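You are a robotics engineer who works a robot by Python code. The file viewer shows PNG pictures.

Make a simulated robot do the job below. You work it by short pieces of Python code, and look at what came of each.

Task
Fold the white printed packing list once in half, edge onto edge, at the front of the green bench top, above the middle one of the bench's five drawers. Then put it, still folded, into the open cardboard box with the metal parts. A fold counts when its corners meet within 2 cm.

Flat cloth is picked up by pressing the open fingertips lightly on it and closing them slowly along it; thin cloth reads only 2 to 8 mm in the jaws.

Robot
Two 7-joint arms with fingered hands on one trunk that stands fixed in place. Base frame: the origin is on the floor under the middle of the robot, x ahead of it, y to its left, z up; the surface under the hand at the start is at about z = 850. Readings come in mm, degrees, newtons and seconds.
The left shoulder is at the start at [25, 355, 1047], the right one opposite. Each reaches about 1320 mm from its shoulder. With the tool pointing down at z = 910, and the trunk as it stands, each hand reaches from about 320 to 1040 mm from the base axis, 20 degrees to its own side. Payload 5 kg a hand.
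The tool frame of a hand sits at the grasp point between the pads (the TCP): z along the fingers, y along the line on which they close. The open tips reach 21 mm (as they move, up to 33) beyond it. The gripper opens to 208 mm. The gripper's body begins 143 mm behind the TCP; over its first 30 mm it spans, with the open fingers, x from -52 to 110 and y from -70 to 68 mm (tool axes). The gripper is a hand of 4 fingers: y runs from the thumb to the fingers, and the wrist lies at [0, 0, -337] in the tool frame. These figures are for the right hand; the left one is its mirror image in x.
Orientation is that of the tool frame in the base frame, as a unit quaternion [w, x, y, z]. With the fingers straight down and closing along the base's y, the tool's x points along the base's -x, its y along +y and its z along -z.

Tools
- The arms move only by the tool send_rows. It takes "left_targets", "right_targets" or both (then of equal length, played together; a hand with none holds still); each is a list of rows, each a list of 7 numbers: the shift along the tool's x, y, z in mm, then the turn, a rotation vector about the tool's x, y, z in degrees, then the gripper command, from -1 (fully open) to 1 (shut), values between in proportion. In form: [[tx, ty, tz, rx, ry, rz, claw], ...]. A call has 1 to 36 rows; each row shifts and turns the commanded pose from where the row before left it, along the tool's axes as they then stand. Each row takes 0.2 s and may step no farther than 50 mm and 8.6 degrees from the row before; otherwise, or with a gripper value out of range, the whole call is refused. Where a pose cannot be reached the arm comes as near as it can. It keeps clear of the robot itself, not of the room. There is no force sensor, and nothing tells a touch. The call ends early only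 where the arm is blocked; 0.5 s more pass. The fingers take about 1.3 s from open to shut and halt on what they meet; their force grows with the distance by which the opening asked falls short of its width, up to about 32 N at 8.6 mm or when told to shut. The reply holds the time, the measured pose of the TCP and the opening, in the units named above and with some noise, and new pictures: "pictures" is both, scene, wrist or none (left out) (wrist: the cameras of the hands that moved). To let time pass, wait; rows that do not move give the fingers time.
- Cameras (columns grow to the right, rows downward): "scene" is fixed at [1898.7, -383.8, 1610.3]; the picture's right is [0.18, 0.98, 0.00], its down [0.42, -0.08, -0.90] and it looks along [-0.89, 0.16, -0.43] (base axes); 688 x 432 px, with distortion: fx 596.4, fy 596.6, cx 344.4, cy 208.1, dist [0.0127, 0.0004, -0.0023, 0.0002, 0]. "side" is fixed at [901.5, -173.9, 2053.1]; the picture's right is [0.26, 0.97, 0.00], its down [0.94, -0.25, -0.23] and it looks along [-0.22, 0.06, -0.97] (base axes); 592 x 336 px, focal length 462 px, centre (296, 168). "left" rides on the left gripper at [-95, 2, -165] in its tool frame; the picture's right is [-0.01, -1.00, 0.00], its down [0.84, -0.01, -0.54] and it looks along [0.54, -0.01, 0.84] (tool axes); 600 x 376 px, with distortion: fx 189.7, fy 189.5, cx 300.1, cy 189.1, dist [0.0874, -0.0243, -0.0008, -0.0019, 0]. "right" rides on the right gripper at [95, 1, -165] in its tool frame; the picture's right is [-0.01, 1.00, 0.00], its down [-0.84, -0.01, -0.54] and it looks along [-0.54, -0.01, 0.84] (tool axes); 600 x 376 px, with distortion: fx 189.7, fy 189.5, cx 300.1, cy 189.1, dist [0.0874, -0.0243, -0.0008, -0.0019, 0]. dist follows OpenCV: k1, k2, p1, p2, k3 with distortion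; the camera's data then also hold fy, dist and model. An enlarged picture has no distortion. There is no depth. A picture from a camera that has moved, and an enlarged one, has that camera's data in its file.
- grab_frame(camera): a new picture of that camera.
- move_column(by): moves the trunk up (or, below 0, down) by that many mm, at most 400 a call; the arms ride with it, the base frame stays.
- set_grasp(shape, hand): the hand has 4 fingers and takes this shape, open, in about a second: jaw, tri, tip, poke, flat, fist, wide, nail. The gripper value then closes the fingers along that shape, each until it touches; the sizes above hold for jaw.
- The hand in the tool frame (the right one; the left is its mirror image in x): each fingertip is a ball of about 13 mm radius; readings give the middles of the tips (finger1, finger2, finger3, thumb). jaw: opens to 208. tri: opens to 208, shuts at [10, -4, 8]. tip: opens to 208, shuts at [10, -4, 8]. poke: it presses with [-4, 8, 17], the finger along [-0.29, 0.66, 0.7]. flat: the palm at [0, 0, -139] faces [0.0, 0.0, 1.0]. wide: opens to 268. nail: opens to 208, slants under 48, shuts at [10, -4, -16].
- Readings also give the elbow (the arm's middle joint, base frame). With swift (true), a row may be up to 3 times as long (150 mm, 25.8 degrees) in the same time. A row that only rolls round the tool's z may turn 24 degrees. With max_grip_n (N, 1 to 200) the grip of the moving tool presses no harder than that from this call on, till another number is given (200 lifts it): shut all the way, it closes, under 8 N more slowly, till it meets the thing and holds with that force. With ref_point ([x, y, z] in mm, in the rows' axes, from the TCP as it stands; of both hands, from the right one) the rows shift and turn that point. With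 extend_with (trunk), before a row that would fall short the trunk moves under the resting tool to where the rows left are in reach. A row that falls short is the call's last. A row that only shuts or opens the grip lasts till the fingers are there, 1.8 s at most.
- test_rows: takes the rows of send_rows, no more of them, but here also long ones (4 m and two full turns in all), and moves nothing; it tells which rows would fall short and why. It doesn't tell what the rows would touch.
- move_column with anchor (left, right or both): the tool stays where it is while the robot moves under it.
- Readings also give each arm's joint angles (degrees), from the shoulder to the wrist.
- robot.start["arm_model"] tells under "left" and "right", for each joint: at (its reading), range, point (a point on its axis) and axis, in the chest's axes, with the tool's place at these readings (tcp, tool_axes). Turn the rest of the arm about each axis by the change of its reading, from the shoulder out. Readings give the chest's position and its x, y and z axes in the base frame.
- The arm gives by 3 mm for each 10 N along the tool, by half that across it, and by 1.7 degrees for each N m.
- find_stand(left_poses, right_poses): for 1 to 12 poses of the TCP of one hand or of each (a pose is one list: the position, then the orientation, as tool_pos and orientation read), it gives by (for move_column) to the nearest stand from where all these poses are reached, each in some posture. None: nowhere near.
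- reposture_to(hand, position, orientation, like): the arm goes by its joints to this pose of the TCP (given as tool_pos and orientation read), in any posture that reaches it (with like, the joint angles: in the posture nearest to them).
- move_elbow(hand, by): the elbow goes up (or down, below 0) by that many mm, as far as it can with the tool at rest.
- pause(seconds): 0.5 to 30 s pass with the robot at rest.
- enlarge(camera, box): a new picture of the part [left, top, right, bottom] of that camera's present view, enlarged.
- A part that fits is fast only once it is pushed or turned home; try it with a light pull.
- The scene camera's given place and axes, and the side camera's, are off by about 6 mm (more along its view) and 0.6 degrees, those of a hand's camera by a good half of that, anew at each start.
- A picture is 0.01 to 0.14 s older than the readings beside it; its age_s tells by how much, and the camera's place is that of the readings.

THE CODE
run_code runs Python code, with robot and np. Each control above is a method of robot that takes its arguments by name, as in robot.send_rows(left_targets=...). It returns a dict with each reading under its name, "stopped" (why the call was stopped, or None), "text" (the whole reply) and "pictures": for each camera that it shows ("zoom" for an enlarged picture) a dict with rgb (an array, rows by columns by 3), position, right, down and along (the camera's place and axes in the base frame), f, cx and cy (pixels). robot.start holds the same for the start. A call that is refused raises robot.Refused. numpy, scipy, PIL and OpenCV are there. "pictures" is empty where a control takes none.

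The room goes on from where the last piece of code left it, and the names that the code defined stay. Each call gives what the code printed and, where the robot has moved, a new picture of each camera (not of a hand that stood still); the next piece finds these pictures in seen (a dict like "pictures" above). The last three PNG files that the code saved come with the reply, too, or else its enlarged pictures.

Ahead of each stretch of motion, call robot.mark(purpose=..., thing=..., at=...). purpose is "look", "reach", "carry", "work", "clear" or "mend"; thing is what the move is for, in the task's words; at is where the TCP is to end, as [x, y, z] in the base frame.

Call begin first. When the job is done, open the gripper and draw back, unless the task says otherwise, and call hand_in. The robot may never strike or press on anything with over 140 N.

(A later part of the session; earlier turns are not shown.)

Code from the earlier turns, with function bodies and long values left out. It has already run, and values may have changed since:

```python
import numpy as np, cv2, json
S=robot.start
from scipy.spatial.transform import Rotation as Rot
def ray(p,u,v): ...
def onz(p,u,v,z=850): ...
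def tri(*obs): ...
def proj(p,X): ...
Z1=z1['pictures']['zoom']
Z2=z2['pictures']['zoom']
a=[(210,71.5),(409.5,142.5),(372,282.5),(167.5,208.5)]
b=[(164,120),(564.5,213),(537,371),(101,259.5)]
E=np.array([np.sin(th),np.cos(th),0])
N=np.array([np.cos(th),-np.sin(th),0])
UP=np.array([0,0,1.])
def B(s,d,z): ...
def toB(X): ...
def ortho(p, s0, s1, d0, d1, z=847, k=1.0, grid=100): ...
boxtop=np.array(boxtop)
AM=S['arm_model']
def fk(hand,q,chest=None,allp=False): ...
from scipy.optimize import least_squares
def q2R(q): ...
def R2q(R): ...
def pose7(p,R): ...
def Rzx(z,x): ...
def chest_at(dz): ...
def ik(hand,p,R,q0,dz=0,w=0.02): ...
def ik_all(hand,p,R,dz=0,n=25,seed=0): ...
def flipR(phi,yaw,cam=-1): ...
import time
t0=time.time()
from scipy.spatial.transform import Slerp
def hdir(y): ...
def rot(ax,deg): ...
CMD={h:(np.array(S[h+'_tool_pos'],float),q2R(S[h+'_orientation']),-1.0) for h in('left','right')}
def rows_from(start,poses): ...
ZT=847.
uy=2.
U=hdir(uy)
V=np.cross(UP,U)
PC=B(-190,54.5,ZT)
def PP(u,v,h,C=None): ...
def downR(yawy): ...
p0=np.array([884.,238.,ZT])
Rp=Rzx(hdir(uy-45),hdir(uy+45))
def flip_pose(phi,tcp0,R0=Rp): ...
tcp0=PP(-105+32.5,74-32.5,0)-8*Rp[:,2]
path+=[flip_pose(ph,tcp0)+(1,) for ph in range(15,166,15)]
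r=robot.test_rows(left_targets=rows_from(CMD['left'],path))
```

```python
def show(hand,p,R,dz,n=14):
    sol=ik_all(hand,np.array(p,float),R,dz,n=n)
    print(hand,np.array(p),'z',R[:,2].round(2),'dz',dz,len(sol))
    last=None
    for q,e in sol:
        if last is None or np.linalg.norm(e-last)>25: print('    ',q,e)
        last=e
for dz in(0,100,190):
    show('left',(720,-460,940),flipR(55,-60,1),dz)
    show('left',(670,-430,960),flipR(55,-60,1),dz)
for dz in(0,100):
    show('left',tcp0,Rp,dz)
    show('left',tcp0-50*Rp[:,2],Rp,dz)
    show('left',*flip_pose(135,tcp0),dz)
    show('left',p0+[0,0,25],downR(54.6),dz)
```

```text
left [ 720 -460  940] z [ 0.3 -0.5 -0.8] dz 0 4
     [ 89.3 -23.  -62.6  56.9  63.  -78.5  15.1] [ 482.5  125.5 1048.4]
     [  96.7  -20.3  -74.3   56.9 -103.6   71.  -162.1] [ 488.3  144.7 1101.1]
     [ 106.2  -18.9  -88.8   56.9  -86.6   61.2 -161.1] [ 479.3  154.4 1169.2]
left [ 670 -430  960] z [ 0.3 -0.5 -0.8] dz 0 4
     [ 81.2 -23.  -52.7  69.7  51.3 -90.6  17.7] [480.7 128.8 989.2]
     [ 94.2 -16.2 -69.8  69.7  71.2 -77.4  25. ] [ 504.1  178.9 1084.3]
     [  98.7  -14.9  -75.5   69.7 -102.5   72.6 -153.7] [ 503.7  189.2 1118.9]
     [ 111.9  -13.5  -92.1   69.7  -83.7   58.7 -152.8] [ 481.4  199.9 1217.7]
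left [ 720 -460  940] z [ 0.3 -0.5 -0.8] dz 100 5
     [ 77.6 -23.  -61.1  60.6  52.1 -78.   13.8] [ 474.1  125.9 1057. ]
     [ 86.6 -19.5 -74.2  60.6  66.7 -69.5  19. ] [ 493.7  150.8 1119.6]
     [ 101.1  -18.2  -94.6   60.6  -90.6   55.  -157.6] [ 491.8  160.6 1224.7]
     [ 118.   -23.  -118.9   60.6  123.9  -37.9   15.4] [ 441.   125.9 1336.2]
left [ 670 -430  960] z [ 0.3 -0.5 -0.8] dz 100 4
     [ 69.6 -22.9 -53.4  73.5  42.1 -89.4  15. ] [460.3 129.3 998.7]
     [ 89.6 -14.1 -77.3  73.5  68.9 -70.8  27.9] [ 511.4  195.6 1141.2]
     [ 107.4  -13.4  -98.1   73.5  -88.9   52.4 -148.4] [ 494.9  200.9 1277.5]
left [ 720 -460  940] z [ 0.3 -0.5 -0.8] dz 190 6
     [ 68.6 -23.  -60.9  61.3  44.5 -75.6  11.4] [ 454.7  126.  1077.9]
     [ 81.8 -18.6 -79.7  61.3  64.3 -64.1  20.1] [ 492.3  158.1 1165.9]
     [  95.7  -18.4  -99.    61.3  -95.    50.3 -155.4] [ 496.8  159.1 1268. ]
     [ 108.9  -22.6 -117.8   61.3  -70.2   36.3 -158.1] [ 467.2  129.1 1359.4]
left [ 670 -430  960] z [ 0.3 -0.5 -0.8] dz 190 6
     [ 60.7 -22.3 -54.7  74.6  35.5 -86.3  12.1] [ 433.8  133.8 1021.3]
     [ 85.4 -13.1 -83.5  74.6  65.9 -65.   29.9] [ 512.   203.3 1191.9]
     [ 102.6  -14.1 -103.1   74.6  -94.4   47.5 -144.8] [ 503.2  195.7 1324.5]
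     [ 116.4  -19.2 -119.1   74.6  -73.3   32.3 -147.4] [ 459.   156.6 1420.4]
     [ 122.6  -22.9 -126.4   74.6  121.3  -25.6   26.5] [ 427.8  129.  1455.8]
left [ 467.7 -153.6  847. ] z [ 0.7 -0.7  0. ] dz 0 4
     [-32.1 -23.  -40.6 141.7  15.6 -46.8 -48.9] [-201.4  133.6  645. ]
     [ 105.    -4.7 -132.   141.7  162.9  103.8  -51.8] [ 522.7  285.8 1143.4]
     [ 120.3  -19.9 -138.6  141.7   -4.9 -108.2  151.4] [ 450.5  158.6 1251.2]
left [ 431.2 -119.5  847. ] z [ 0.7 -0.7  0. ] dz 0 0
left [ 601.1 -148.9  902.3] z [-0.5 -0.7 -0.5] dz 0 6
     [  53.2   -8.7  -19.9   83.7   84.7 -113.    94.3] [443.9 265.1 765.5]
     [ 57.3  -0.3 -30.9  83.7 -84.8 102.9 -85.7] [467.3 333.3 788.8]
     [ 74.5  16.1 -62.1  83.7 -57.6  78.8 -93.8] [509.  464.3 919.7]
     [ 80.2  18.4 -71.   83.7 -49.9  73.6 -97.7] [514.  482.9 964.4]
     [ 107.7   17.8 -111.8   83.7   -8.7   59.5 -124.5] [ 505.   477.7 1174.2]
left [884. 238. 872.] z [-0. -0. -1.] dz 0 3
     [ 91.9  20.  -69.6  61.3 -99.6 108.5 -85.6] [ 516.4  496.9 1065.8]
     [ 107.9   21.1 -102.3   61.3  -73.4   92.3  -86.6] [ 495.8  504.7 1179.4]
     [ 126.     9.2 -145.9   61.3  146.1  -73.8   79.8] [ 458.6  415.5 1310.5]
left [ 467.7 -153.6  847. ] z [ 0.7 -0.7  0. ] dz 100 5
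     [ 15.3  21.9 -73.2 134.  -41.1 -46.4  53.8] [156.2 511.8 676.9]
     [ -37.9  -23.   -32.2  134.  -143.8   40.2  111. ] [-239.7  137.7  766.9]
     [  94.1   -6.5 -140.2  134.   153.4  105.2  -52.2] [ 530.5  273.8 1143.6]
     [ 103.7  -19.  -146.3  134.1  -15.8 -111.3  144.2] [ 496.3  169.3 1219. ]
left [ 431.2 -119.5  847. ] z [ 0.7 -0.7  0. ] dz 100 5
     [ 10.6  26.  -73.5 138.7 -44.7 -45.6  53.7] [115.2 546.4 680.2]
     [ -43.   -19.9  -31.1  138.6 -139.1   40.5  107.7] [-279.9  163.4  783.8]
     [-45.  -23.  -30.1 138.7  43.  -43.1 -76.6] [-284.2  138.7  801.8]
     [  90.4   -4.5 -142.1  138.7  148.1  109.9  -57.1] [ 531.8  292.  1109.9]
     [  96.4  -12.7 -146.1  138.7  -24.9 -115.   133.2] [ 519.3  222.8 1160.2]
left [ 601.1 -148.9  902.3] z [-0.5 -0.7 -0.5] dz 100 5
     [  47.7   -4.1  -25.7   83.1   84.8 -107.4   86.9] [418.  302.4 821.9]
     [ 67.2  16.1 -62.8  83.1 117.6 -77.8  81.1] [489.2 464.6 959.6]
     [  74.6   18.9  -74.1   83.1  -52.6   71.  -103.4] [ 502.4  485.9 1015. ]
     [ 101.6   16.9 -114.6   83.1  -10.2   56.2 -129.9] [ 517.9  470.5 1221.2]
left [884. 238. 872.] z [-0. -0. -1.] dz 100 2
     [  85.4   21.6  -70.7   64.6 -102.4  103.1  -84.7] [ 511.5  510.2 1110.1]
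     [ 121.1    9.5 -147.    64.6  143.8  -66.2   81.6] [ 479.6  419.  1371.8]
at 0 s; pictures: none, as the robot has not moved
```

```python
LOG=[]
def g_of(w): return 1-w/104.
def state(r,hands=('left','right')):
    for h in hands:
        if h+'_tool_pos' in r:
            p=np.array(r[h+'_tool_pos']);R=q2R(r[h+'_orientation'])
            print(h,'pos',p,'err',p-CMD[h][0],'ang',np.degrees(Rot.from_matrix(R@CMD[h][1].T).as_rotvec()),'w',r[h+'_gripper_width'],'q',r[h+'_joint angles'],'elb',r[h+'_elbow'])
            print('   tips',r[h+'_fingertips'])
    print('t',r.get('t'),'stopped',r['stopped'],'chest',r.get('chest position'))
def tips(r,h): return np.array(r[h+'_tool_pos'])+np.array(r[h+'_fingertips'])@q2R(r[h+'_orientation']).T
robot.mark(purpose='reach',thing='packing list',at=[884,238,870])
r=robot.move_column(by=130,anchor='both'); state(r); print(r['text'])
path=[(p0+[0,0,80],downR(54.6),0.67),(p0+[0,0,30],downR(54.6),0.67),(B(50,130,ZT+30),downR(30),0.67),(PP(8,0,30),downR(uy),0.67),
      (PP(-30,40,90),rot(UP,-20)@rot(V,-25)@downR(uy),0.6),(tcp0-90*Rp[:,2]+[0,0,50],rot(Rp[:,0],20)@Rp,0.6),(tcp0-70*Rp[:,2],Rp,0.6),(tcp0,Rp,0.6)]
path+=[flip_pose(ph,tcp0)+(1,) for ph in range(15,151,15)]
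print(robot.test_rows(left_targets=rows_from(CMD['left'],path))['text'])
```

```text
left pos [ 529.6  215.4 1125.7] err [-0.1  0.1 -0.5] ang [0. 0. 0.] w 208.0 q [107.7, 38.9, -75.7, 113.4, -66.4, 106.9, -10.1] elb [416.1, 650.0, 1311.2]
   tips [[-29.0, 116.8, 8.1], [28.7, 117.2, 8.4], [29.0, -117.3, 7.4], [-28.7, -116.6, 7.6]]
right pos [ 531.3 -543.3 1097.4] err [-1.4 -0.7 -1.1] ang [0.  0.1 0. ] w 208.1 q [-6.5, 137.6, 8.8, 113.2, -45.4, 72.6, 112.8] elb [99.5, -695.7, 1548.4]
   tips [[28.6, 116.3, 9.3], [-29.8, 116.0, 9.0], [-29.2, -115.8, 8.8], [28.8, -116.9, 8.4]]
t 2.6 stopped None chest [-0.0, 0.4, 1177.5]
t: 2.6
left_tool_pos: [529.6, 215.4, 1125.7]
left_orientation: [0.0, -0.001, 1.0, 0.0]
left_gripper_width: 208.0
left_shape: jaw
left_fingertips: [[-29.0, 116.8, 8.1], [28.7, 117.2, 8.4], [29.0, -117.3, 7.4], [-28.7, -116.6, 7.6]]
left_joint angles: [107.7, 38.9, -75.7, 113.4, -66.4, 106.9, -10.1]
left_elbow: [416.1, 650.0, 1311.2]
right_tool_pos: [531.3, -543.3, 1097.4]
right_orientation: [-0.001, 0.0, 1.0, 0.0]
right_gripper_width: 208.1
right_shape: jaw
right_fingertips: [[28.6, 116.3, 9.3], [-29.8, 116.0, 9.0], [-29.2, -115.8, 8.8], [28.8, -116.9, 8.4]]
right_joint angles: [-6.5, 137.6, 8.8, 113.2, -45.4, 72.6, 112.8]
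right_elbow: [99.5, -695.7, 1548.4]
trunk travel left (down, up): [-555.0, 66.0]
chest position: [-0.0, 0.4, 1177.5]
chest axes: [[1.0, 0.0, -0.0013], [0.0, 1.0, 0.0], [0.0013, 0.0, 1.0]]
left hand would fall short: row 6, 7, 8, 9, 10, 11, 12 (row 6: joint 4 at its end (1 is at the shoulder); short by 49.0 mm and 18.0 degrees; another posture of the arm reaches the last pose; with extend_with the robot looks for a place from which the rows are in reach)
left fingertips at the last pose, as now bent (base frame): [[685.0, -173.0, 793.0], [648.0, -133.0, 772.0], [531.0, -137.0, 975.0], [568.0, -177.0, 995.0]]
at 3 s; pictures: scene, side
```

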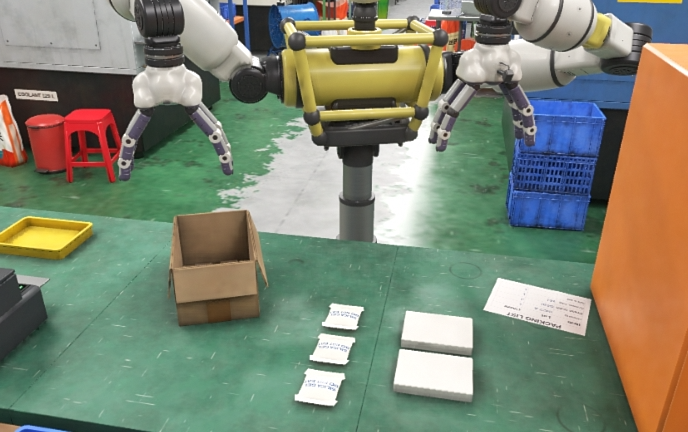

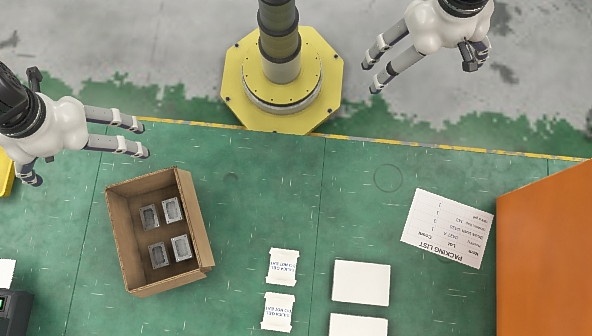

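```python
DZ=131.
def HP(yaw,pitch): return flipR(pitch,yaw,1)
SH=np.array([20,355,1177.])
def wd(p,R): return round(float(np.linalg.norm(p-337*R[:,2]-SH)))
def trial(path,hand='left'):
    t=robot.test_rows(**{hand+'_targets':rows_from(CMD[hand],path)})['text']
    return t.split('\n')[0]
flip=[flip_pose(ph,tcp0)+(1,) for ph in range(15,151,15)]
for y0 in (54.6,-35.4):
    pre=[(p0+[0,0,80],HP(y0,90),0.67),(p0+[0,0,30],HP(y0,90),0.67),(B(50,130,ZT+30),HP(y0-27,90),0.67),(PP(8,0,30),HP(y0-52.6,90),0.67)]
    for name,mid in [('a',[(PP(-20,0,80),HP(-50,70),0.6),(PP(-80,40,80),HP(-72,45),0.6),(PP(-130,70,50),HP(-70,15),0.6),(tcp0-75*Rp[:,2]+[0,0,10],HP(-52,0),0.6),(tcp0+[0,0,10],Rp,0.6)]),
                     ('b',[(PP(-20,0,70),HP(-45,65),0.6),(PP(-60,0,60),HP(-58,35),0.6),(PP(-120,10,50),HP(-58,10),0.6),(tcp0-75*U+[0,0,10],HP(-48,0),0.6),(tcp0+[0,0,10],Rp,0.6)])]:
        print(y0,name,[wd(p,R) for p,R,g in mid+flip],trial(pre+mid+flip))
```

```text
54.6 a [639, 472, 388, 417, 470, 429, 407, 417, 455, 513, 583, 656, 727, 793, 850] left hand would fall short: row 8, 9, 10, 11, 12, 13, 14 (row 8: joint 4, 5, 7 at its end (1 is at the shoulder); short by 30.0 mm and 14.0 degrees; another posture of the arm reaches the last pose; with extend_with the robot looks for a place from which the rows are in reach)
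54.6 b [610, 461, 416, 438, 470, 429, 407, 417, 455, 513, 583, 656, 727, 793, 850] left hand would fall short: row 7, 8, 9, 10, 11, 12 (row 7: joint 5 at its end (1 is at the shoulder); short by 43.0 mm and 17.0 degrees; another posture of the arm reaches the last pose; with extend_with the robot looks for a place from which the rows are in reach)
-35.4 a [639, 472, 388, 417, 470, 429, 407, 417, 455, 513, 583, 656, 727, 793, 850] left hand would fall short: row 1, 2, 3, 4, 8, 9, 10, 11, 12, 13, 14 (row 1: joint 7 at its end (1 is at the shoulder); short by 6.0 mm and 2.0 degrees; another posture of the arm reaches the last pose; with extend_with the robot looks for a place from which the rows are in reach)
-35.4 b [610, 461, 416, 438, 470, 429, 407, 417, 455, 513, 583, 656, 727, 793, 850] left hand would fall short: row 1, 2, 3, 4, 7, 8, 9, 10, 11, 12 (row 1: joint 7 at its end (1 is at the shoulder); short by 6.0 mm and 2.0 degrees; another posture of the arm reaches the last pose; with extend_with the robot looks for a place from which the rows are in reach)
at 3 s; pictures: scene, side
```

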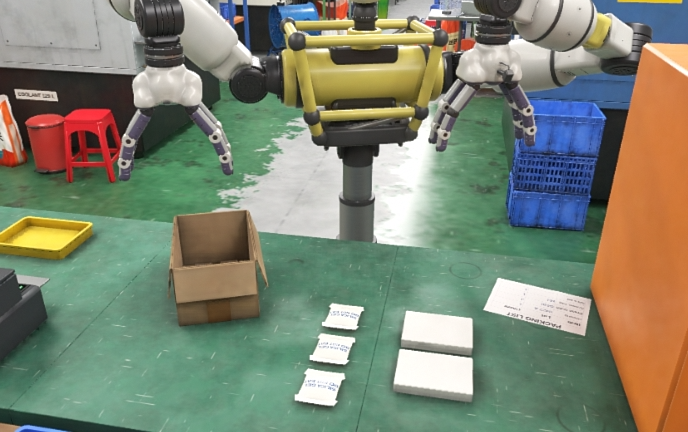

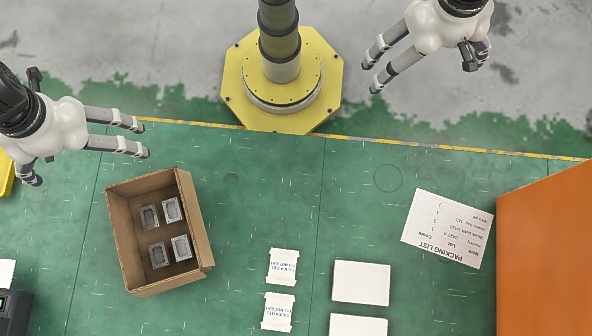

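```python
CH=(np.array(r['chest position']),np.array(r['chest axes']).T)
def chest_at(dz=None): return CH
def family(hand,p,R,n=40):
    # sweep joint 3, solve the rest, keep the q6>0 branch and give the other by symmetry
    lo,hi=np.array(AM[hand]['range']).T; out=[]
    w=p-337*R[:,2]
    sgn=-1 if hand=='left' else 1
    for q3 in np.linspace(5,147,n)*sgn:
        def f(x):
            return fk(hand,[x[0],x[1],q3,x[2],0,0,0],CH,True)[2][5]-w
        s=least_squares(f,[50,20,110],bounds=([-90,-60,2],[200,147,160]),max_nfev=30)
        if np.linalg.norm(s.fun)>1: continue
        q=np.array([s.x[0],s.x[1],q3,s.x[2],0,0,0])
        _,R0,pts=fk(hand,q,CH,True)
        # wrist as z-y-z about the present axes
        def ax(i):
            dq=q.copy();dq[i]+=1; return Rot.from_matrix(fk(hand,dq,CH)[1]@R0.T).as_rotvec()/np.radians(1)
        a5,a6,a7=ax(4),ax(5),ax(6); Bm=np.stack([np.cross(a6,a5),a6,a5],1)
        e=Rot.from_matrix(Bm.T@R@R0.T@Bm).as_euler('ZYZ',degrees=True)
        q[4:]=[e[0],e[1],e[2]*np.sign(a5@a7)]
        out.append((q,pts[3]))
    return out
def wrap(x): return (x+180)%360-180
def showfam(hand,p,R,n=9,lab=''):
    print(lab,'wd',wd(p,R))
    for q,e in family(hand,p,R,n):
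        if q[1]<-23: continue
        print('    ',q.round(0),'| flipped',wrap(q[4:]*[1,-1,1]+[180,0,180]).round(0),'elb',e.round(0))
showfam('left',PP(8,0,60),HP(2,90),lab='drag end')
showfam('left',tcp0-75*Rp[:,2],Rp,lab='pre')
for ph in(0,30,60,90,135): showfam('left',*flip_pose(ph,tcp0),lab=ph)
```

```text
drag end wd 772
     [  68.  -14.  -58.   85. -119.  122.  -94.] | flipped [  61. -122.   86.] elb [ 479.  205. 1011.]
     [ 84.  -7. -76.  85. -97. 104. -88.] | flipped [  83. -104.   92.] elb [ 520.  260. 1135.]
     [101.  -5. -94.  85. -79.  86. -88.] | flipped [101. -86.  92.] elb [ 516.  272. 1268.]
     [ 117.   -9. -112.   85.  -59.   69.  -95.] | flipped [121. -69.  85.] elb [ 470.  242. 1392.]
     [ 133.  -18. -129.   85.  -31.   55. -111.] | flipped [149. -55.  69.] elb [ 382.  169. 1485.]
pre wd 427
     [ -30.    6.  -40.  137. -168.   22.  154.] | flipped [ 12. -22. -26.] elb [-209.  384.  722.]
     [ -10.   23.  -58.  137.  141.   29. -142.] | flipped [-39. -29.  38.] elb [-45. 522. 699.]
     [   9.   30.  -76.  137.  128.   44. -119.] | flipped [-52. -44.  61.] elb [101. 578. 725.]
     [  28.   31.  -94.  137.  125.   58. -105.] | flipped [-55. -58.  75.] elb [230. 589. 775.]
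     [  47.   28. -112.  137.  125.   73.  -94.] | flipped [-55. -73.  86.] elb [351. 562. 847.]
     [  66.   17. -129.  137.  130.   90.  -80.] | flipped [-50. -90. 100.] elb [463. 478. 955.]
     [  87.   -6. -147.  137.  145.  113.  -55.] | flipped [ -35. -113.  125.] elb [ 522.  280. 1118.]
0 wd 477
     [ -24.   -2.  -40.  131. -168.   25.  152.] | flipped [ 12. -25. -28.] elb [-160.  313.  701.]
     [  -3.   16.  -58.  131.  147.   31. -146.] | flipped [-33. -31.  34.] elb [ 11. 463. 678.]
     [  16.   24.  -76.  131.  134.   45. -119.] | flipped [-46. -45.  61.] elb [163. 526. 718.]
     [  35.   25.  -94.  131.  131.   59. -103.] | flipped [-49. -59.  77.] elb [294. 539. 787.]
     [  55.   21. -112.  131.  133.   74.  -89.] | flipped [-47. -74.  91.] elb [410. 507. 884.]
     [  75.   10. -129.  131.  139.   90.  -72.] | flipped [-41. -90. 108.] elb [ 502.  414. 1019.]
     [  96.  -15. -147.  131.  158.  109.  -41.] | flipped [ -22. -109.  139.] elb [ 508.  204. 1199.]
30 wd 407
     [ -15.  -16.  -40.  140. -180.   71.  179.] | flipped [  0. -71.  -1.] elb [-80. 193. 703.]
     [  14.   10.  -58.  140.  177.   72. -137.] | flipped [ -3. -72.  43.] elb [163. 415. 691.]
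     [  37.   20.  -76.  140.  176.   73. -110.] | flipped [ -4. -73.  70.] elb [326. 494. 792.]
     [ 59.  22. -94. 140. 175.  75. -87.] | flipped [ -5. -75.  93.] elb [438. 509. 927.]
     [  82.   17. -112.  140.  176.   77.  -63.] | flipped [ -4. -77. 117.] elb [ 511.  470. 1092.]
     [ 106.    2. -129.  140.  177.   79.  -32.] | flipped [ -3. -79. 148.] elb [ 517.  349. 1297.]
60 wd 455
     [  24.   -3.  -40.  134. -154.   99. -128.] | flipped [ 26. -99.  52.] elb [249. 301. 724.]
     [  45.   15.  -58.  134. -143.   83. -102.] | flipped [ 37. -83.  78.] elb [390. 461. 841.]
     [  66.   24.  -76.  134. -140.   69.  -84.] | flipped [ 40. -69.  96.] elb [462. 526. 986.]
     [  85.   25.  -94.  134. -141.   57.  -68.] | flipped [ 39. -57. 112.] elb [ 495.  539. 1135.]
     [ 105.   21. -112.  134. -148.   45.  -47.] | flipped [ 32. -45. 133.] elb [ 495.  507. 1291.]
     [ 126.    9. -129.  134. -167.   35.  -11.] | flipped [ 13. -35. 169.] elb [ 446.  410. 1454.]
     [ 150.  -18. -147.  134.  153.   41.   54.] | flipped [ -27.  -41. -126.] elb [ 290.  180. 1574.]
90 wd 583
     [  31.  -16.  -23.  116. -138.  117. -120.] | flipped [  42. -117.   60.] elb [296. 204. 775.]
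     [  44.    7.  -40.  116. -117.   94. -102.] | flipped [ 63. -94.  78.] elb [394. 390. 831.]
     [  60.   20.  -58.  116. -106.   74.  -94.] | flipped [ 74. -74.  86.] elb [453. 497. 945.]
     [ 76.  26. -76. 116. -98.  57. -90.] | flipped [ 82. -57.  90.] elb [ 481.  546. 1068.]
     [ 92.  27. -94. 116. -91.  42. -89.] | flipped [ 89. -42.  91.] elb [ 490.  556. 1191.]
     [ 108.   24. -112.  116.  -80.   26.  -91.] | flipped [100. -26.  89.] elb [ 480.  531. 1314.]
     [ 124.   15. -129.  116.  -37.    9. -125.] | flipped [143.  -9.  55.] elb [ 447.  461. 1438.]
     [ 139.   -2. -147.  116.   74.   21.  136.] | flipped [-106.  -21.  -44.] elb [ 378.  322. 1541.]
135 wd 793
     [  41.  -21.   -5.   81. -120.  125. -103.] | flipped [  60. -125.   77.] elb [357. 171. 840.]
     [  44.   -6.  -23.   81. -100.  110.  -97.] | flipped [  80. -110.   83.] elb [396. 284. 839.]
     [ 52.   6. -40.  81. -83.  94. -96.] | flipped [ 97. -94.  84.] elb [437. 381. 883.]
     [  61.   14.  -58.   81.  -68.   81. -100.] | flipped [112. -81.  80.] elb [470. 448. 954.]
     [  73.   19.  -76.   81.  -52.   70. -106.] | flipped [128. -70.  74.] elb [ 495.  483. 1038.]
     [  84.   20.  -94.   81.  -35.   62. -116.] | flipped [145. -62.  64.] elb [ 510.  491. 1126.]
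     [  96.   17. -112.   81.  -15.   57. -129.] | flipped [165. -57.  51.] elb [ 516.  472. 1215.]
     [ 107.   11. -129.   81.    8.   56. -144.] | flipped [-172.  -56.   36.] elb [ 512.  424. 1300.]
     [ 116.    1. -147.   81.   32.   61. -160.] | flipped [-148.  -61.   20.] elb [ 493.  343. 1370.]
at 3 s; pictures: none, as the robot has not moved
```

```python
Rp=Rzx(hdir(uy-45),-hdir(uy+45))
def flip_pose(phi,tcp0,R0=None):
    R0=Rp if R0 is None else R0
    M=rot(V,phi); return PC+M@(tcp0-PC),M@R0
qa,_=ik('left',PP(8,0,60),HP(2,90),np.array([101,-5,-94,85,-79,86,-88.]));print(qa,_)
pre_p=tcp0-80*Rp[:,2]+[0,0,15]
for like in ([40,28,-105,135,-55,-66,-98],[15,28,-80,135,-50,-45,-118],[60,20,-125,135,-50,-85,-83]):
    qb,_=ik('left',pre_p,Rp,np.array(like,float));print(qb,_)
    pl=[]
    for t in np.linspace(0,1,11):
        q=qa+(qb-qa)*t; p,R,pts=fk('left',q,CH,True); pl.append((p,R,0.6))
        print('  ',round(t,1),p.round(0),toB(p).round(0),'yaw %.0f pitch %.0f'%(np.degrees(np.arctan2(R[1,2],R[0,2])),-np.degrees(np.arcsin(R[2,2]))),'elb',pts[3].round(0),'wrist',pts[5].round(0))
    pre=[(p0+[0,0,80],HP(54.6,90),0.67),(p0+[0,0,30],HP(54.6,90),0.67),(B(50,130,ZT+30),HP(28,90),0.67),(PP(8,0,30),HP(2,90),0.67)]
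    flip=[(tcp0+[0,0,10],Rp,0.6)]+[flip_pose(ph,tcp0)+(1,) for ph in range(15,151,15)]
    print(trial(pre+pl+flip))
```

```text
[100.9  -5.3 -94.   85.1 -78.9  86.1 -88.4] 5.597763865312406e-05
[  40.2   29.7 -104.7  139.2  -54.   -67.9  -99.7] 0.0006479492083703272
   0.0 [ 555. -198.  907.] [-187.   62.  907.] yaw -180 pitch 90 elb [ 516.  272. 1269.] wrist [ 555. -198. 1244.]
   0.1 [ 497. -248.  853.] [-255.   25.  853.] yaw -123 pitch 73 elb [ 527.  303. 1216.] wrist [ 549. -167. 1176.]
   0.2 [ 434. -292.  829.] [-318.  -19.  829.] yaw -122 pitch 57 elb [ 530.  334. 1161.] wrist [ 532. -135. 1111.]
   0.3 [ 378. -325.  832.] [-369.  -59.  832.] yaw -120 pitch 40 elb [ 526.  365. 1107.] wrist [ 505. -103. 1051.]
   0.4 [ 338. -345.  854.] [-402.  -89.  854.] yaw -116 pitch 25 elb [ 514.  397. 1054.] wrist [470. -70. 996.]
   0.5 [ 319. -349.  885.] [-412. -105.  885.] yaw -109 pitch 11 elb [ 495.  428. 1003.] wrist [427. -36. 949.]
   0.6 [ 322. -335.  914.] [-398. -108.  914.] yaw -100 pitch -0 elb [468. 459. 955.] wrist [379.  -3. 911.]
   0.7 [ 342. -302.  931.] [-360. -100.  931.] yaw -87 pitch -8 elb [436. 489. 912.] wrist [326.  31. 883.]
   0.8 [ 371. -251.  928.] [-302.  -92.  928.] yaw -72 pitch -11 elb [398. 519. 875.] wrist [271.  65. 866.]
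   0.9 [ 397. -183.  904.] [-229.  -92.  904.] yaw -57 pitch -8 elb [355. 549. 844.] wrist [216.  98. 859.]
   1.0 [409. -99. 862.] [-147. -110.  862.] yaw -43 pitch -0 elb [310. 577. 819.] wrist [163. 131. 862.]
left hand would fall short: row 17, 18, 19, 20, 21, 22, 23, 24, 25, 26 (row 17: the arm would meet the robot's body; short by 5.0 mm and 7.0 degrees; another posture of the arm reaches the last pose; with extend_with the robot looks for a place from which the rows are in reach)
[  12.8   30.6  -79.3  139.2  -51.2  -47.6 -117.8] 0.0004167882324824998
   0.0 [ 555. -198.  907.] [-187.   62.  907.] yaw -180 pitch 90 elb [ 516.  272. 1269.] wrist [ 555. -198. 1244.]
   0.1 [ 478. -251.  855.] [-264.    9.  855.] yaw -130 pitch 71 elb [ 528.  303. 1193.] wrist [ 548. -168. 1174.]
   0.2 [ 402. -297.  840.] [-334.  -46.  840.] yaw -128 pitch 52 elb [ 527.  335. 1116.] wrist [ 530. -136. 1107.]
   0.3 [ 341. -331.  856.] [-388.  -91.  856.] yaw -125 pitch 34 elb [ 512.  367. 1040.] wrist [ 503. -104. 1047.]
   0.4 [ 305. -350.  891.] [-418. -118.  891.] yaw -120 pitch 18 elb [484. 399. 968.] wrist [467. -72. 993.]
   0.5 [ 297. -350.  930.] [-421. -126.  930.] yaw -112 pitch 3 elb [444. 431. 902.] wrist [424. -38. 947.]
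   0.6 [ 312. -332.  960.] [-399. -118.  960.] yaw -101 pitch -9 elb [393. 463. 845.] wrist [376.  -4. 910.]
   0.7 [ 343. -295.  971.] [-354. -102.  971.] yaw -87 pitch -15 elb [334. 494. 799.] wrist [324.  30. 883.]
   0.8 [ 377. -243.  957.] [-292.  -89.  957.] yaw -71 pitch -16 elb [268. 524. 764.] wrist [270.  64. 866.]
   0.9 [ 403. -176.  919.] [-221.  -88.  919.] yaw -56 pitch -10 elb [199. 554. 742.] wrist [216.  97. 859.]
   1.0 [409. -99. 862.] [-147. -110.  862.] yaw -43 pitch -0 elb [128. 583. 733.] wrist [163. 131. 862.]
left hand would fall short: row 17, 18, 19, 20, 21, 22, 23, 24, 25, 26 (row 17: the arm would meet the robot's body; short by 5.0 mm and 8.0 degrees; another posture of the arm reaches the last pose; with extend_with the robot looks for a place from which the rows are in reach)
[  61.9   20.7 -124.4  139.2  -50.9  -86.3  -85.4] 0.0004624500902223238
   0.0 [ 555. -198.  907.] [-187.   62.  907.] yaw -180 pitch 90 elb [ 516.  272. 1269.] wrist [ 555. -198. 1244.]
   0.1 [ 500. -253.  853.] [-258.   30.  853.] yaw -118 pitch 75 elb [ 524.  295. 1234.] wrist [ 542. -173. 1178.]
   0.2 [ 439. -299.  826.] [-323.  -11.  826.] yaw -118 pitch 59 elb [ 529.  318. 1197.] wrist [ 521. -146. 1115.]
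   0.3 [ 382. -335.  823.] [-377.  -52.  823.] yaw -117 pitch 43 elb [ 531.  342. 1161.] wrist [ 493. -117. 1055.]
   0.4 [ 338. -356.  840.] [-412.  -85.  840.] yaw -114 pitch 29 elb [ 528.  365. 1124.] wrist [ 458.  -85. 1002.]
   0.5 [ 315. -360.  867.] [-424. -105.  867.] yaw -108 pitch 15 elb [ 522.  389. 1088.] wrist [416. -51. 955.]
   0.6 [ 314. -347.  894.] [-413. -110.  894.] yaw -99 pitch 4 elb [ 512.  413. 1053.] wrist [369. -16. 917.]
   0.7 [ 332. -315.  911.] [-376. -105.  911.] yaw -88 pitch -4 elb [ 499.  437. 1019.] wrist [319.  21. 888.]
   0.8 [ 361. -263.  912.] [-317.  -97.  912.] yaw -74 pitch -7 elb [482. 460. 986.] wrist [266.  58. 869.]
   0.9 [ 390. -190.  895.] [-239.  -95.  895.] yaw -58 pitch -6 elb [462. 484. 956.] wrist [214.  95. 860.]
   1.0 [409. -99. 862.] [-147. -110.  862.] yaw -43 pitch -0 elb [440. 507. 928.] wrist [163. 131. 862.]
left hand would fall short: row 17, 18, 19, 20, 21, 22, 23, 24, 25, 26 (row 17: the arm would meet the robot's body; short by 5.0 mm and 7.0 degrees; another posture of the arm reaches the last pose; with extend_with the robot looks for a place from which the rows are in reach)
at 3 s; pictures: scene, side
```

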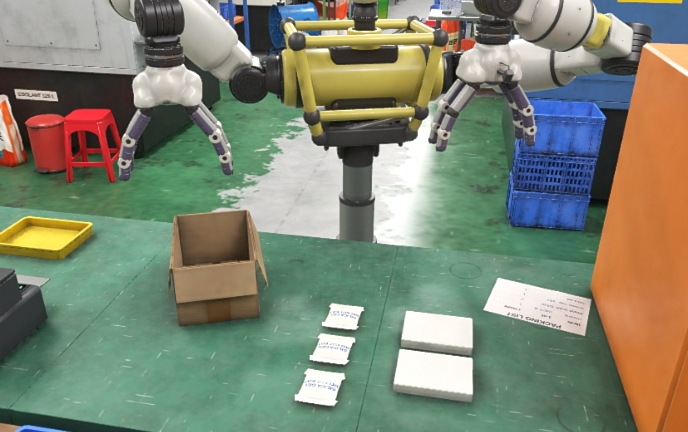

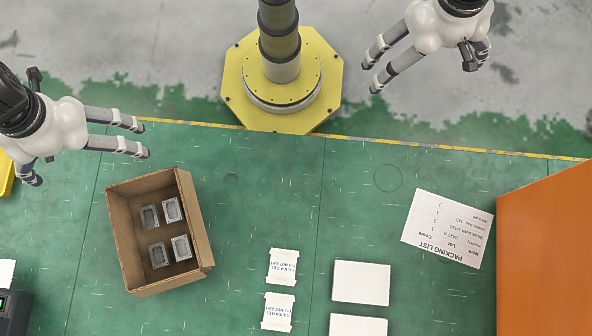

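```python
def hand_pts(hand,w):
    sx=1 if hand=='right' else -1
    yt=13+w/2; zt=8+12*(1-((w-104)/104)**2)
    pts=[]
    for x in(29,-29):
        for sy in(1,-1):
            for t in np.linspace(0,1,6):
                pts.append([x,sy*(yt+(62-yt)*t),zt+(-100-zt)*t,13+5*t])
    for x in(-40,40):
        for y in(-54,54):
            for z in(-135,-175,-210): pts.append([x,y,z,18])
    pts+= [[sx*95,0,-165,25],[0,0,-260,55],[0,0,-337,60]]
    return np.array(pts,float)
bc=boxtop.mean(0); bx=(boxtop[2]+boxtop[3]-boxtop[0]-boxtop[1]); bx[2]=0; bx/=np.linalg.norm(bx); by_=np.cross(UP,bx)
def sd_box(q,h):
    d=np.abs(q)-h; return np.linalg.norm(np.maximum(d,0),axis=-1)+np.minimum(d.max(-1),0)
def clear(hand,p,R,w):
    hp=hand_pts(hand,w); X=p+hp[:,:3]@R.T; rr=hp[:,3]; b=toB(X)
    bench=(sd_box(b-[0,400,ZT-200],np.array([2000,400,200]))-rr).min()
    hand_=(sd_box(b-[-216,0,785],np.array([75,18,25]))-rr).min()
    cab=(sd_box(b-[864,521,1000],np.array([400,400,400]))-rr).min()
    q=np.stack([(X-bc)@bx,(X-bc)@by_,X[:,2]-919],1)
    box=(sd_box(q,np.array([123+15,84+28,72]))-rr).min()
    return np.array([bench,hand_,cab,box]).round(0)
def setup(uy_,sc,gam,e=12.):
    global uy,U,V,PC,Rp,tcp0
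    uy=uy_;U=hdir(uy);V=np.cross(UP,U)
    Rp=Rzx(hdir(uy-90+gam),-hdir(uy+gam))
    du,dv=58*np.cos(np.radians(gam)),58*np.sin(np.radians(gam))
    inner=(-105+e+du)*U+(74-e)*V
    PC=B(sc,-21-inner@N,ZT)
    tcp0=PC+inner-du/2*U-dv/2*V-8*Rp[:,2]
def transition():
    qa,_=ik('left',PP(8,0,60),HP(uy,90),np.array([101,-5,-94,85,-79,86,-88.]))
    pre_p=tcp0-78*Rp[:,2]+[0,0,10]
    qb,_=ik('left',pre_p,Rp,np.array([50,25,-112,135,-52,-72,-92.]))
    pl=[]
    for t in np.linspace(0,1,11):
        R=fk('left',qa+(qb-qa)*t,CH)[1]
        mid=(PP(8,0,60)+pre_p)/2-70*E-50*N+[0,0,50]
        p=(1-t)**2*PP(8,0,60)+2*t*(1-t)*mid+t*t*pre_p
        pl.append((p,R,0.65))
    return pl
for uy_,sc,gam in[(-5,-180,45),(-10,-180,45),(-15,-180,45),(-10,-180,40),(-5,-180,38),(-10,-150,45),(-15,-150,45)]:
    setup(uy_,sc,gam)
    pre=[(p0+[0,0,80],HP(54.6,90),0.67),(p0+[0,0,30],HP(54.6,90),0.67),(B(50,130,ZT+30),HP(25,90),0.67),(PP(8,0,30),HP(uy,90),0.67)]
    pl=transition()
    flip=[(tcp0+[0,0,10],Rp,0.6)]+[flip_pose(ph,tcp0)+(1,) for ph in range(15,151,15)]
    print(uy_,sc,gam,toB(PC),toB(PP(52,0,0)),min(wd(p,R) for p,R,g in pl),min(wd(p,R) for p,R,g in flip),np.min([clear('left',p,R,36) for p,R,g in pl],0),trial(pre+pl+flip)[:200])
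```

```text
-5 -180 45 [-180.    45.9  847. ] [-165.8   95.9  847. ] 405 399 [ 14.  46. 317.  89.] every row is in reach
-10 -180 45 [-180.    41.7  847. ] [-170.3   92.8  847. ] 408 404 [ 15.  47. 320.  94.] every row is in reach
-15 -180 45 [-180.   37.  847.] [-174.7   88.7  847. ] 418 413 [ 17.  48. 326. 100.] every row is in reach
-10 -180 40 [-180.    38.3  847. ] [-170.3   89.4  847. ] 418 415 [ 17.  48. 327.  95.] every row is in reach
-5 -180 38 [-180.    41.4  847. ] [-165.8   91.4  847. ] 412 410 [ 16.  47. 323.  91.] every row is in reach
-10 -150 45 [-150.    41.7  847. ] [-140.3   92.8  847. ] 405 398 [ 16.  47. 303. 111.] every row is in reach
-15 -150 45 [-150.   37.  847.] [-144.7   88.7  847. ] 417 410 [ 18.  49. 311. 116.] every row is in reach
at 3 s; pictures: scene, side
```

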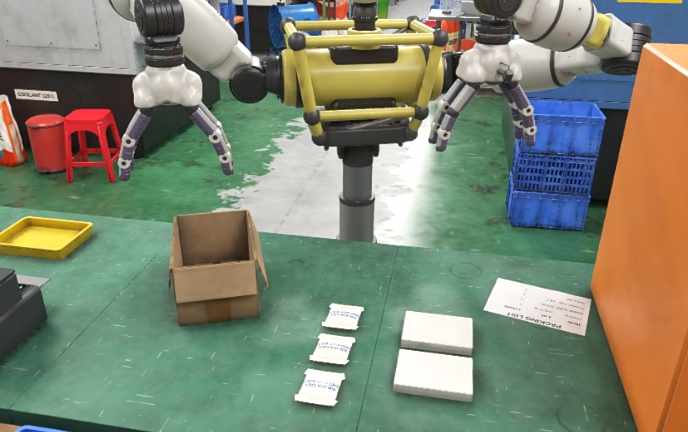

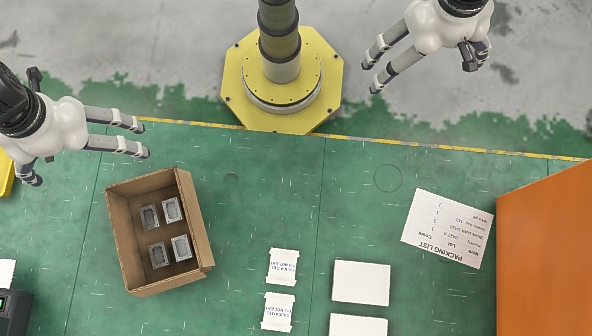

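```python
from scipy.interpolate import PchipInterpolator
from scipy.spatial.transform import RotationSpline
def plan(hand,wps,step=35.,ang=6.5,n=None,ease=0.5,start=None):
    st=CMD[hand] if start is None else start
    W=[st]+list(wps)
    c=[0.]
    for a_,b_ in zip(W[:-1],W[1:]):
        c.append(c[-1]+max(np.linalg.norm(b_[0]-a_[0])/step,np.degrees(Rot.from_matrix(a_[1].T@b_[1]).magnitude())/ang,1e-3))
    c=np.array(c)
    fp=PchipInterpolator(c,np.array([w[0] for w in W])); sl=Slerp(c,Rot.from_matrix(np.array([w[1] for w in W])))
    nn=n or max(1,int(np.ceil(c[-1]*(1+ease*0.35))))
    while True:
        x=np.arange(1,nn+1)/nn; x=(1-ease)*x+ease*(3*x*x-2*x**3); t=np.clip(x*c[-1],0,c[-1])
        out=[(fp(tt),sl(tt).as_matrix(),float(np.interp(tt,c,[w[2] for w in W]))) for tt in t]
        rw=np.array(rows_from(st,out))
        if (np.linalg.norm(rw[:,:3],axis=1).max()<49.5 and np.linalg.norm(rw[:,3:6],axis=1).max()<8.5): return out
        nn+=1
def run(left=None,right=None,pictures='none',quiet=False,**kw):
    pl={h:list(p) for h,p in(('left',left),('right',right)) if p}
    n=max(len(p) for p in pl.values())
    for h in pl: pl[h]+= [pl[h][-1]]*(n-len(pl[h]))
    for i in range(0,n,36):
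        a_={h+'_targets':rows_from(CMD[h],pl[h][i:i+36]) for h in pl}
        if pictures!='none' and i+36>=n: a_['pictures']=pictures
        r=robot.send_rows(**a_,**kw)
        for h in pl: CMD[h]=pl[h][i:i+36][-1]
        LOG.append(r)
        if r['stopped']: print('STOPPED',r['text']); break
    if not quiet: state(r,list(pl))
    return r
setup(-10,-180,45)
pA=p0+10*hdir(54.6)
pl=plan('left',[(pA+[-60,-8,150],HP(58,90),g_of(45)),(pA+[0,0,85],HP(54.6,90),g_of(30))])
print(len(pl),np.min([clear('left',p,R,104*(1-g)) for p,R,g in pl],0),trial(pl))
robot.mark(purpose='reach',thing='packing list',at=[float(x) for x in pA+[0,0,26]])
r=run(left=pl); 
```

```text
14 [ 58. 369.  32. 462.] every row is in reach
left pos [889.9 248.3 932.6] err [0.1 2.1 0.6] ang [-0.   0.4 -0.2] w 32.0 q [96.4, 22.0, -90.2, 60.6, -85.7, 95.2, -86.8] elb [502.4, 512.8, 1227.2]
   tips [[-29.5, 17.5, 5.4], [28.9, 18.4, 3.9], [28.9, -16.8, 4.5], [-29.0, -26.6, 5.4]]
t 5.8 stopped None chest [-0.4, -1.1, 1173.2]
at 6 s; pictures: scene, left, side
```

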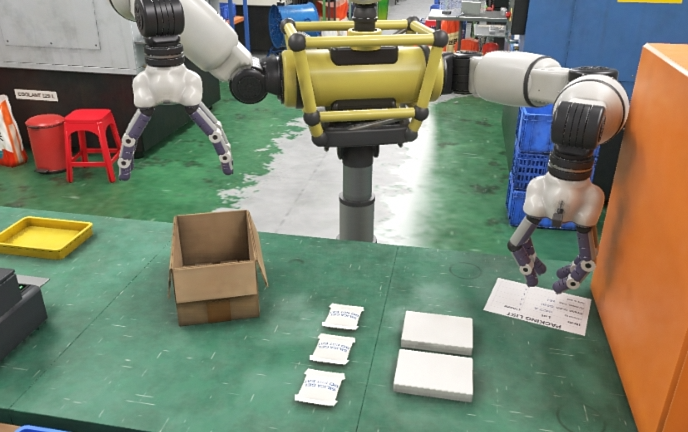

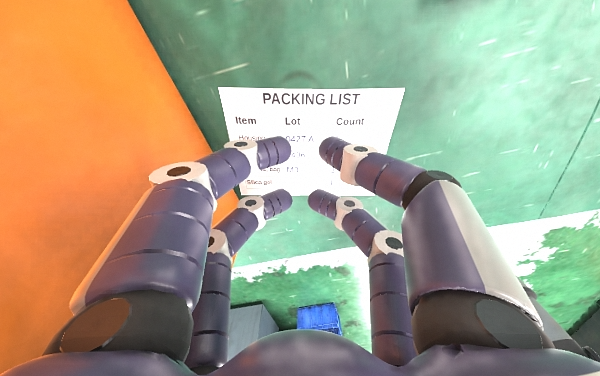

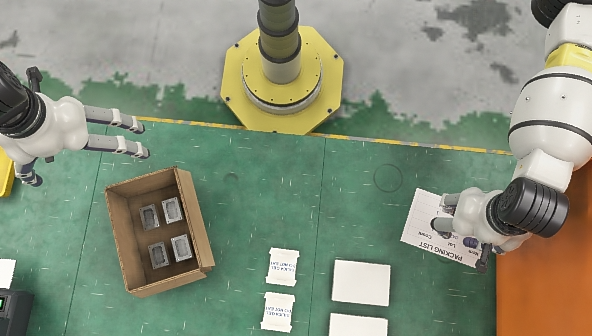

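```python
PL1=seen['left']
r=robot.pause(seconds=0.5); state(r,['left']); print(tips(r,'left'))
zh=robot.enlarge(camera='scene',box=[470,160,640,310])['pictures']['zoom']
zp=robot.enlarge(camera='left',box=[200,70,420,210])['pictures']['zoom']
```

```text
left pos [889.8 248.3 932.8] err [0.  2.1 0.8] ang [ 0.3 -0.1 -0.1] w 28.8 q [96.4, 22.2, -90.3, 61.3, -86.0, 94.9, -86.3] elb [502.5, 513.6, 1229.0]
   tips [[-29.2, 27.2, 7.8], [28.7, 26.9, 8.7], [29.1, -27.1, 7.9], [-29.4, -27.3, 8.8]]
t 6.3 stopped None chest [-0.4, -1.1, 1173.2]
[[929.4 253.5 925.1]
 [882.1 286.9 924.3]
 [850.4 243.2 924.8]
 [897.9 209.  923.8]]
at 6 s; pictures: scene, left, side, 251_zoom.png, 252_zoom.png
```

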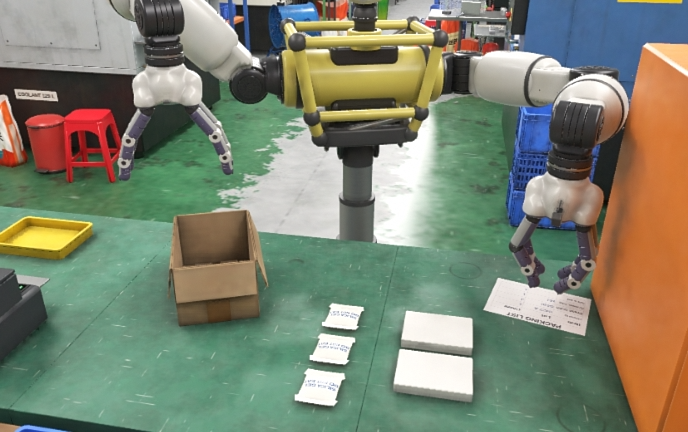

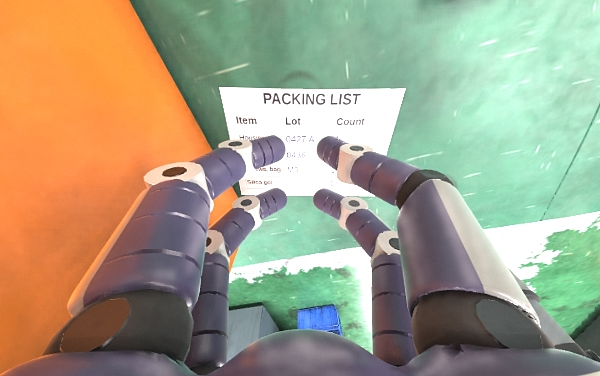

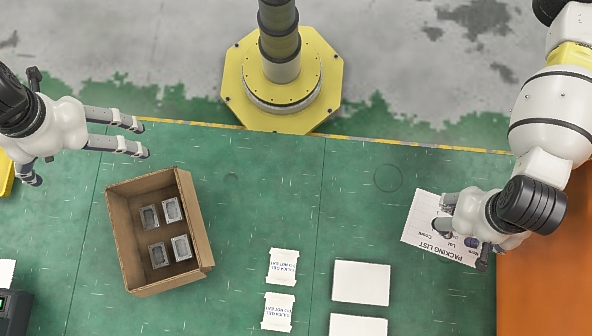

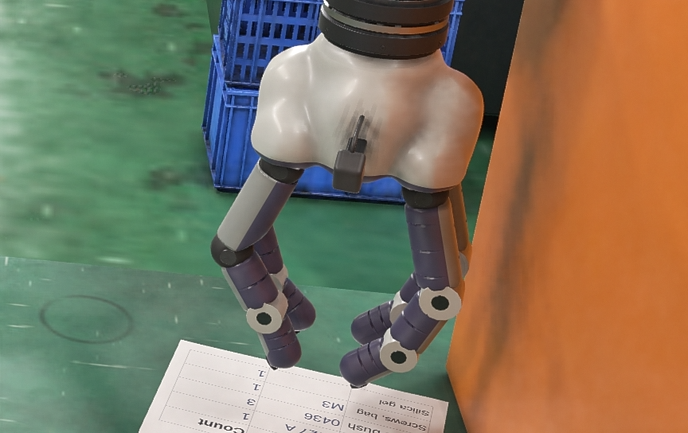

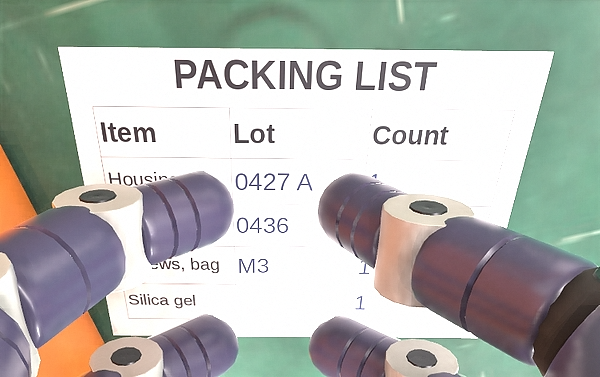

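```python
for z in(843,846,849,852):
    C_,D_,B_=[onz(zp,*q,z) for q in[(58,46.5),(553.5,51),(113.5,336)]]
    print(z,C_,D_,B_,np.linalg.norm(C_-D_).round(1),np.linalg.norm(C_-B_).round(1),(B_+D_)/2,np.degrees(np.arctan2(*(C_-D_)[1::-1])))
print(tri((zp,58,46.5),(Z1,*a[2]),(Z2,*b[2])),tri((zp,553.5,51),(Z1,*a[3]),(Z2,*b[3])),tri((zp,113.5,336),(Z1,*a[1]),(Z2,*b[1])))
pp=np.array(r['left_tool_pos']);RR=q2R(r['left_orientation'])
def intool(pic,u,v,x):
    o,d=ray(pic,u,v); o=RR.T@(o-pp); d=RR.T@d; return o+d*(x-o[0])/d[0]
for x in(-41,-44): print([intool(zp,*q,x) for q in[(98,196),(427,208)]],intool(seen['left'],174,173,x),[intool(zp,*q,x+58) for q in[(126,357),(420,360)]])
print('tips proj',proj(zp,tips(r,'left')),proj(zh,tips(r,'left')))
```

```text
843 [1002.3  283.6  843. ] [879.3 108.1 843. ] [878.1 370.4 843. ] 214.3 151.5 [878.7 239.2 843. ] 54.96735227844655
846 [1001.9  282.5  846. ] [880.3 109.1 846. ] [879.2 368.3 846. ] 211.8 149.7 [879.8 238.7 846. ] 54.96735227844658
849 [1001.5  281.4  849. ] [881.4 110.1 849. ] [880.2 366.2 849. ] 209.3 148.0 [880.8 238.1 849. ] 54.967352278446576
852 [1001.1  280.4  852. ] [882.4 111.1 852. ] [881.3 364.1 852. ] 206.7 146.2 [881.9 237.6 852. ] 54.96735227844658
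(array([1003. ,  283.6,  842.3]), [0.6, 1.9, 1.8]) (array([881.8, 110. , 845.5]), [1.8, 1.3, 1.2]) (array([880.8, 369.7, 842.2]), [2.8, 2.4, 1.9])
[array([-41. ,  52.8, -12.1]), array([-41. , -44.3, -18.2])] [-41.   72.7 -63.9] [array([ 17. ,  51.7, -14.5]), array([ 17. , -52.9, -14.4])]
[array([-44. ,  50. , -20.6]), array([-44. , -41.7, -26.3])] [-44.   68.7 -69.5] [array([ 14. ,  50.4, -18.5]), array([ 14. , -51.4, -18.4])]
tips proj [[194.7 210.8]
 [204.9 346.6]
 [338.3 350.1]
 [352.6 211.4]] [[360.4 357.9]
 [370.  321. ]
 [296.8 304.5]
 [283.5 342.4]]
at 6 s; pictures: none, as the robot has not moved
```

```python
ZT=848.
pA=np.array([881,238.,ZT])+10*hdir(55)-[0,2,0]
G=g_of(30)
r=run(left=plan('left',[(pA+[0,0,26],HP(55,90),G)],step=14,ease=0.8))
print(tips(r,'left')[:,2])
for h in(23,21,19.5,18,16.5):
    r=run(left=[(pA+[0,0,h],HP(55,90),G)],quiet=True)
    lag=r['left_tool_pos'][2]-CMD['left'][0][2]; tz=np.array(r['left_fingertips'])
    print(h,r['left_tool_pos'],'lag %.1f'%lag,tz[:,2],np.abs(tz[:,1]),tips(r,'left')[:,2])
    if tips(r,'left')[:,2].mean()-(CMD['left'][0][2]-8.3)>2.0: break
```

```text
left pos [884.6 242.  874.2] err [-2.1 -2.2  0.2] ang [-0.3  0.2 -0. ] w 28.9 q [93.0, 22.9, -91.0, 63.0, -87.4, 91.4, -84.9] elb [503.0, 520.6, 1201.7]
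   tips [[-29.2, 27.2, 7.8], [28.7, 26.9, 8.7], [29.1, -27.1, 7.9], [-29.4, -27.3, 8.8]]
t 7.9 stopped None chest [-0.3, -1.1, 1173.2]
[866.2 865.3 866.5 865.6]
23 [884.9, 241.9, 874.4] lag 3.4 [7.8 8.7 7.9 8.8] [27.2 26.9 27.1 27.3] [866.5 865.5 866.6 865.8]
at 8 s; pictures: scene, left, side
```

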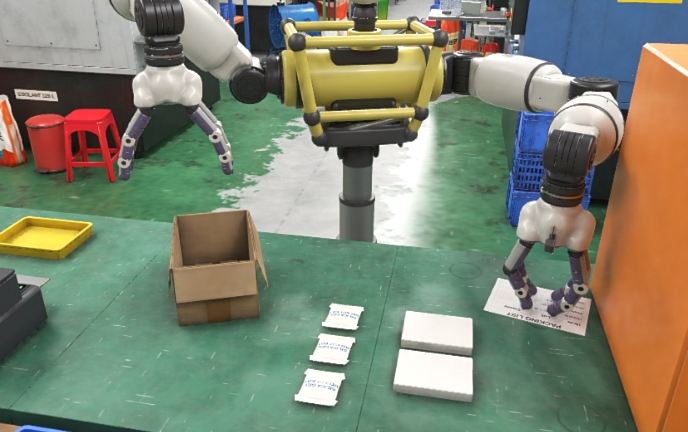

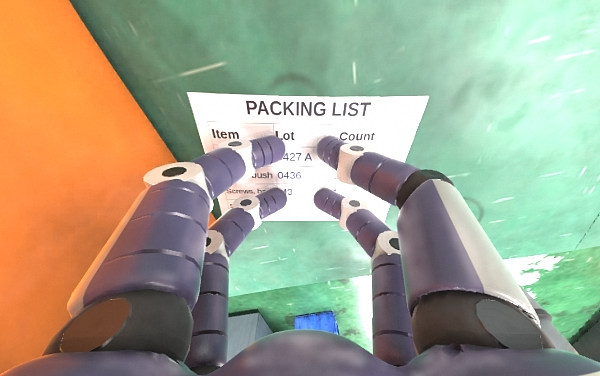

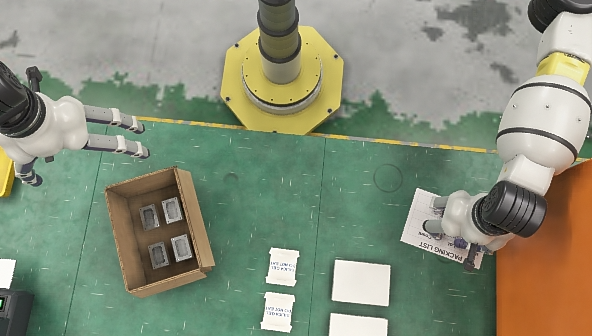

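```python
print(r['text'])
zh2=robot.enlarge(camera='scene',box=[485,268,600,340])['pictures']['zoom']
zp2=robot.enlarge(camera='left',box=[175,80,440,240])['pictures']['zoom']
zs2=robot.enlarge(camera='side',box=[395,180,505,275])['pictures']['zoom']
print(proj(zh2,tips(r,'left')))
```

```text
t: 8.3
left_tool_pos: [884.9, 241.9, 874.4]
left_orientation: [0.0, 0.301, 0.954, -0.003]
left_gripper_width: 29.3
left_shape: jaw
left_fingertips: [[-29.2, 27.2, 7.8], [28.7, 26.9, 8.7], [29.1, -27.1, 7.9], [-29.4, -27.3, 8.8]]
left_joint angles: [92.9, 22.9, -91.0, 63.1, -87.4, 91.3, -84.9]
left_elbow: [507.1, 515.8, 1196.1]
right_tool_pos: [531.4, -542.1, 1099.1]
right_orientation: [0.0, 0.0, 1.0, 0.0]
right_gripper_width: 208.1
right_shape: jaw
right_fingertips: [[28.6, 116.3, 9.3], [-29.8, 116.0, 9.0], [-29.2, -115.8, 8.8], [28.8, -116.9, 8.4]]
right_joint angles: [-6.3, 137.6, 8.9, 113.0, -45.3, 72.9, 112.7]
right_elbow: [98.1, -694.3, 1550.2]
left joints allow a turn about the tool's z of: [80.0, -260.0]
trunk travel left (down, up): [-555.0, 66.0]
chest position: [-0.5, -1.2, 1173.2]
chest axes: [[1.0, 0.0, -0.0013], [0.0, 1.0, 0.0001], [0.0013, -0.0001, 1.0]]
[[404.1 228.7]
 [423.7 149.2]
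 [275.5 112.8]
 [248.5 194.4]]
at 8 s; pictures: 257_zoom.png, 258_zoom.png, 259_zoom.png
```

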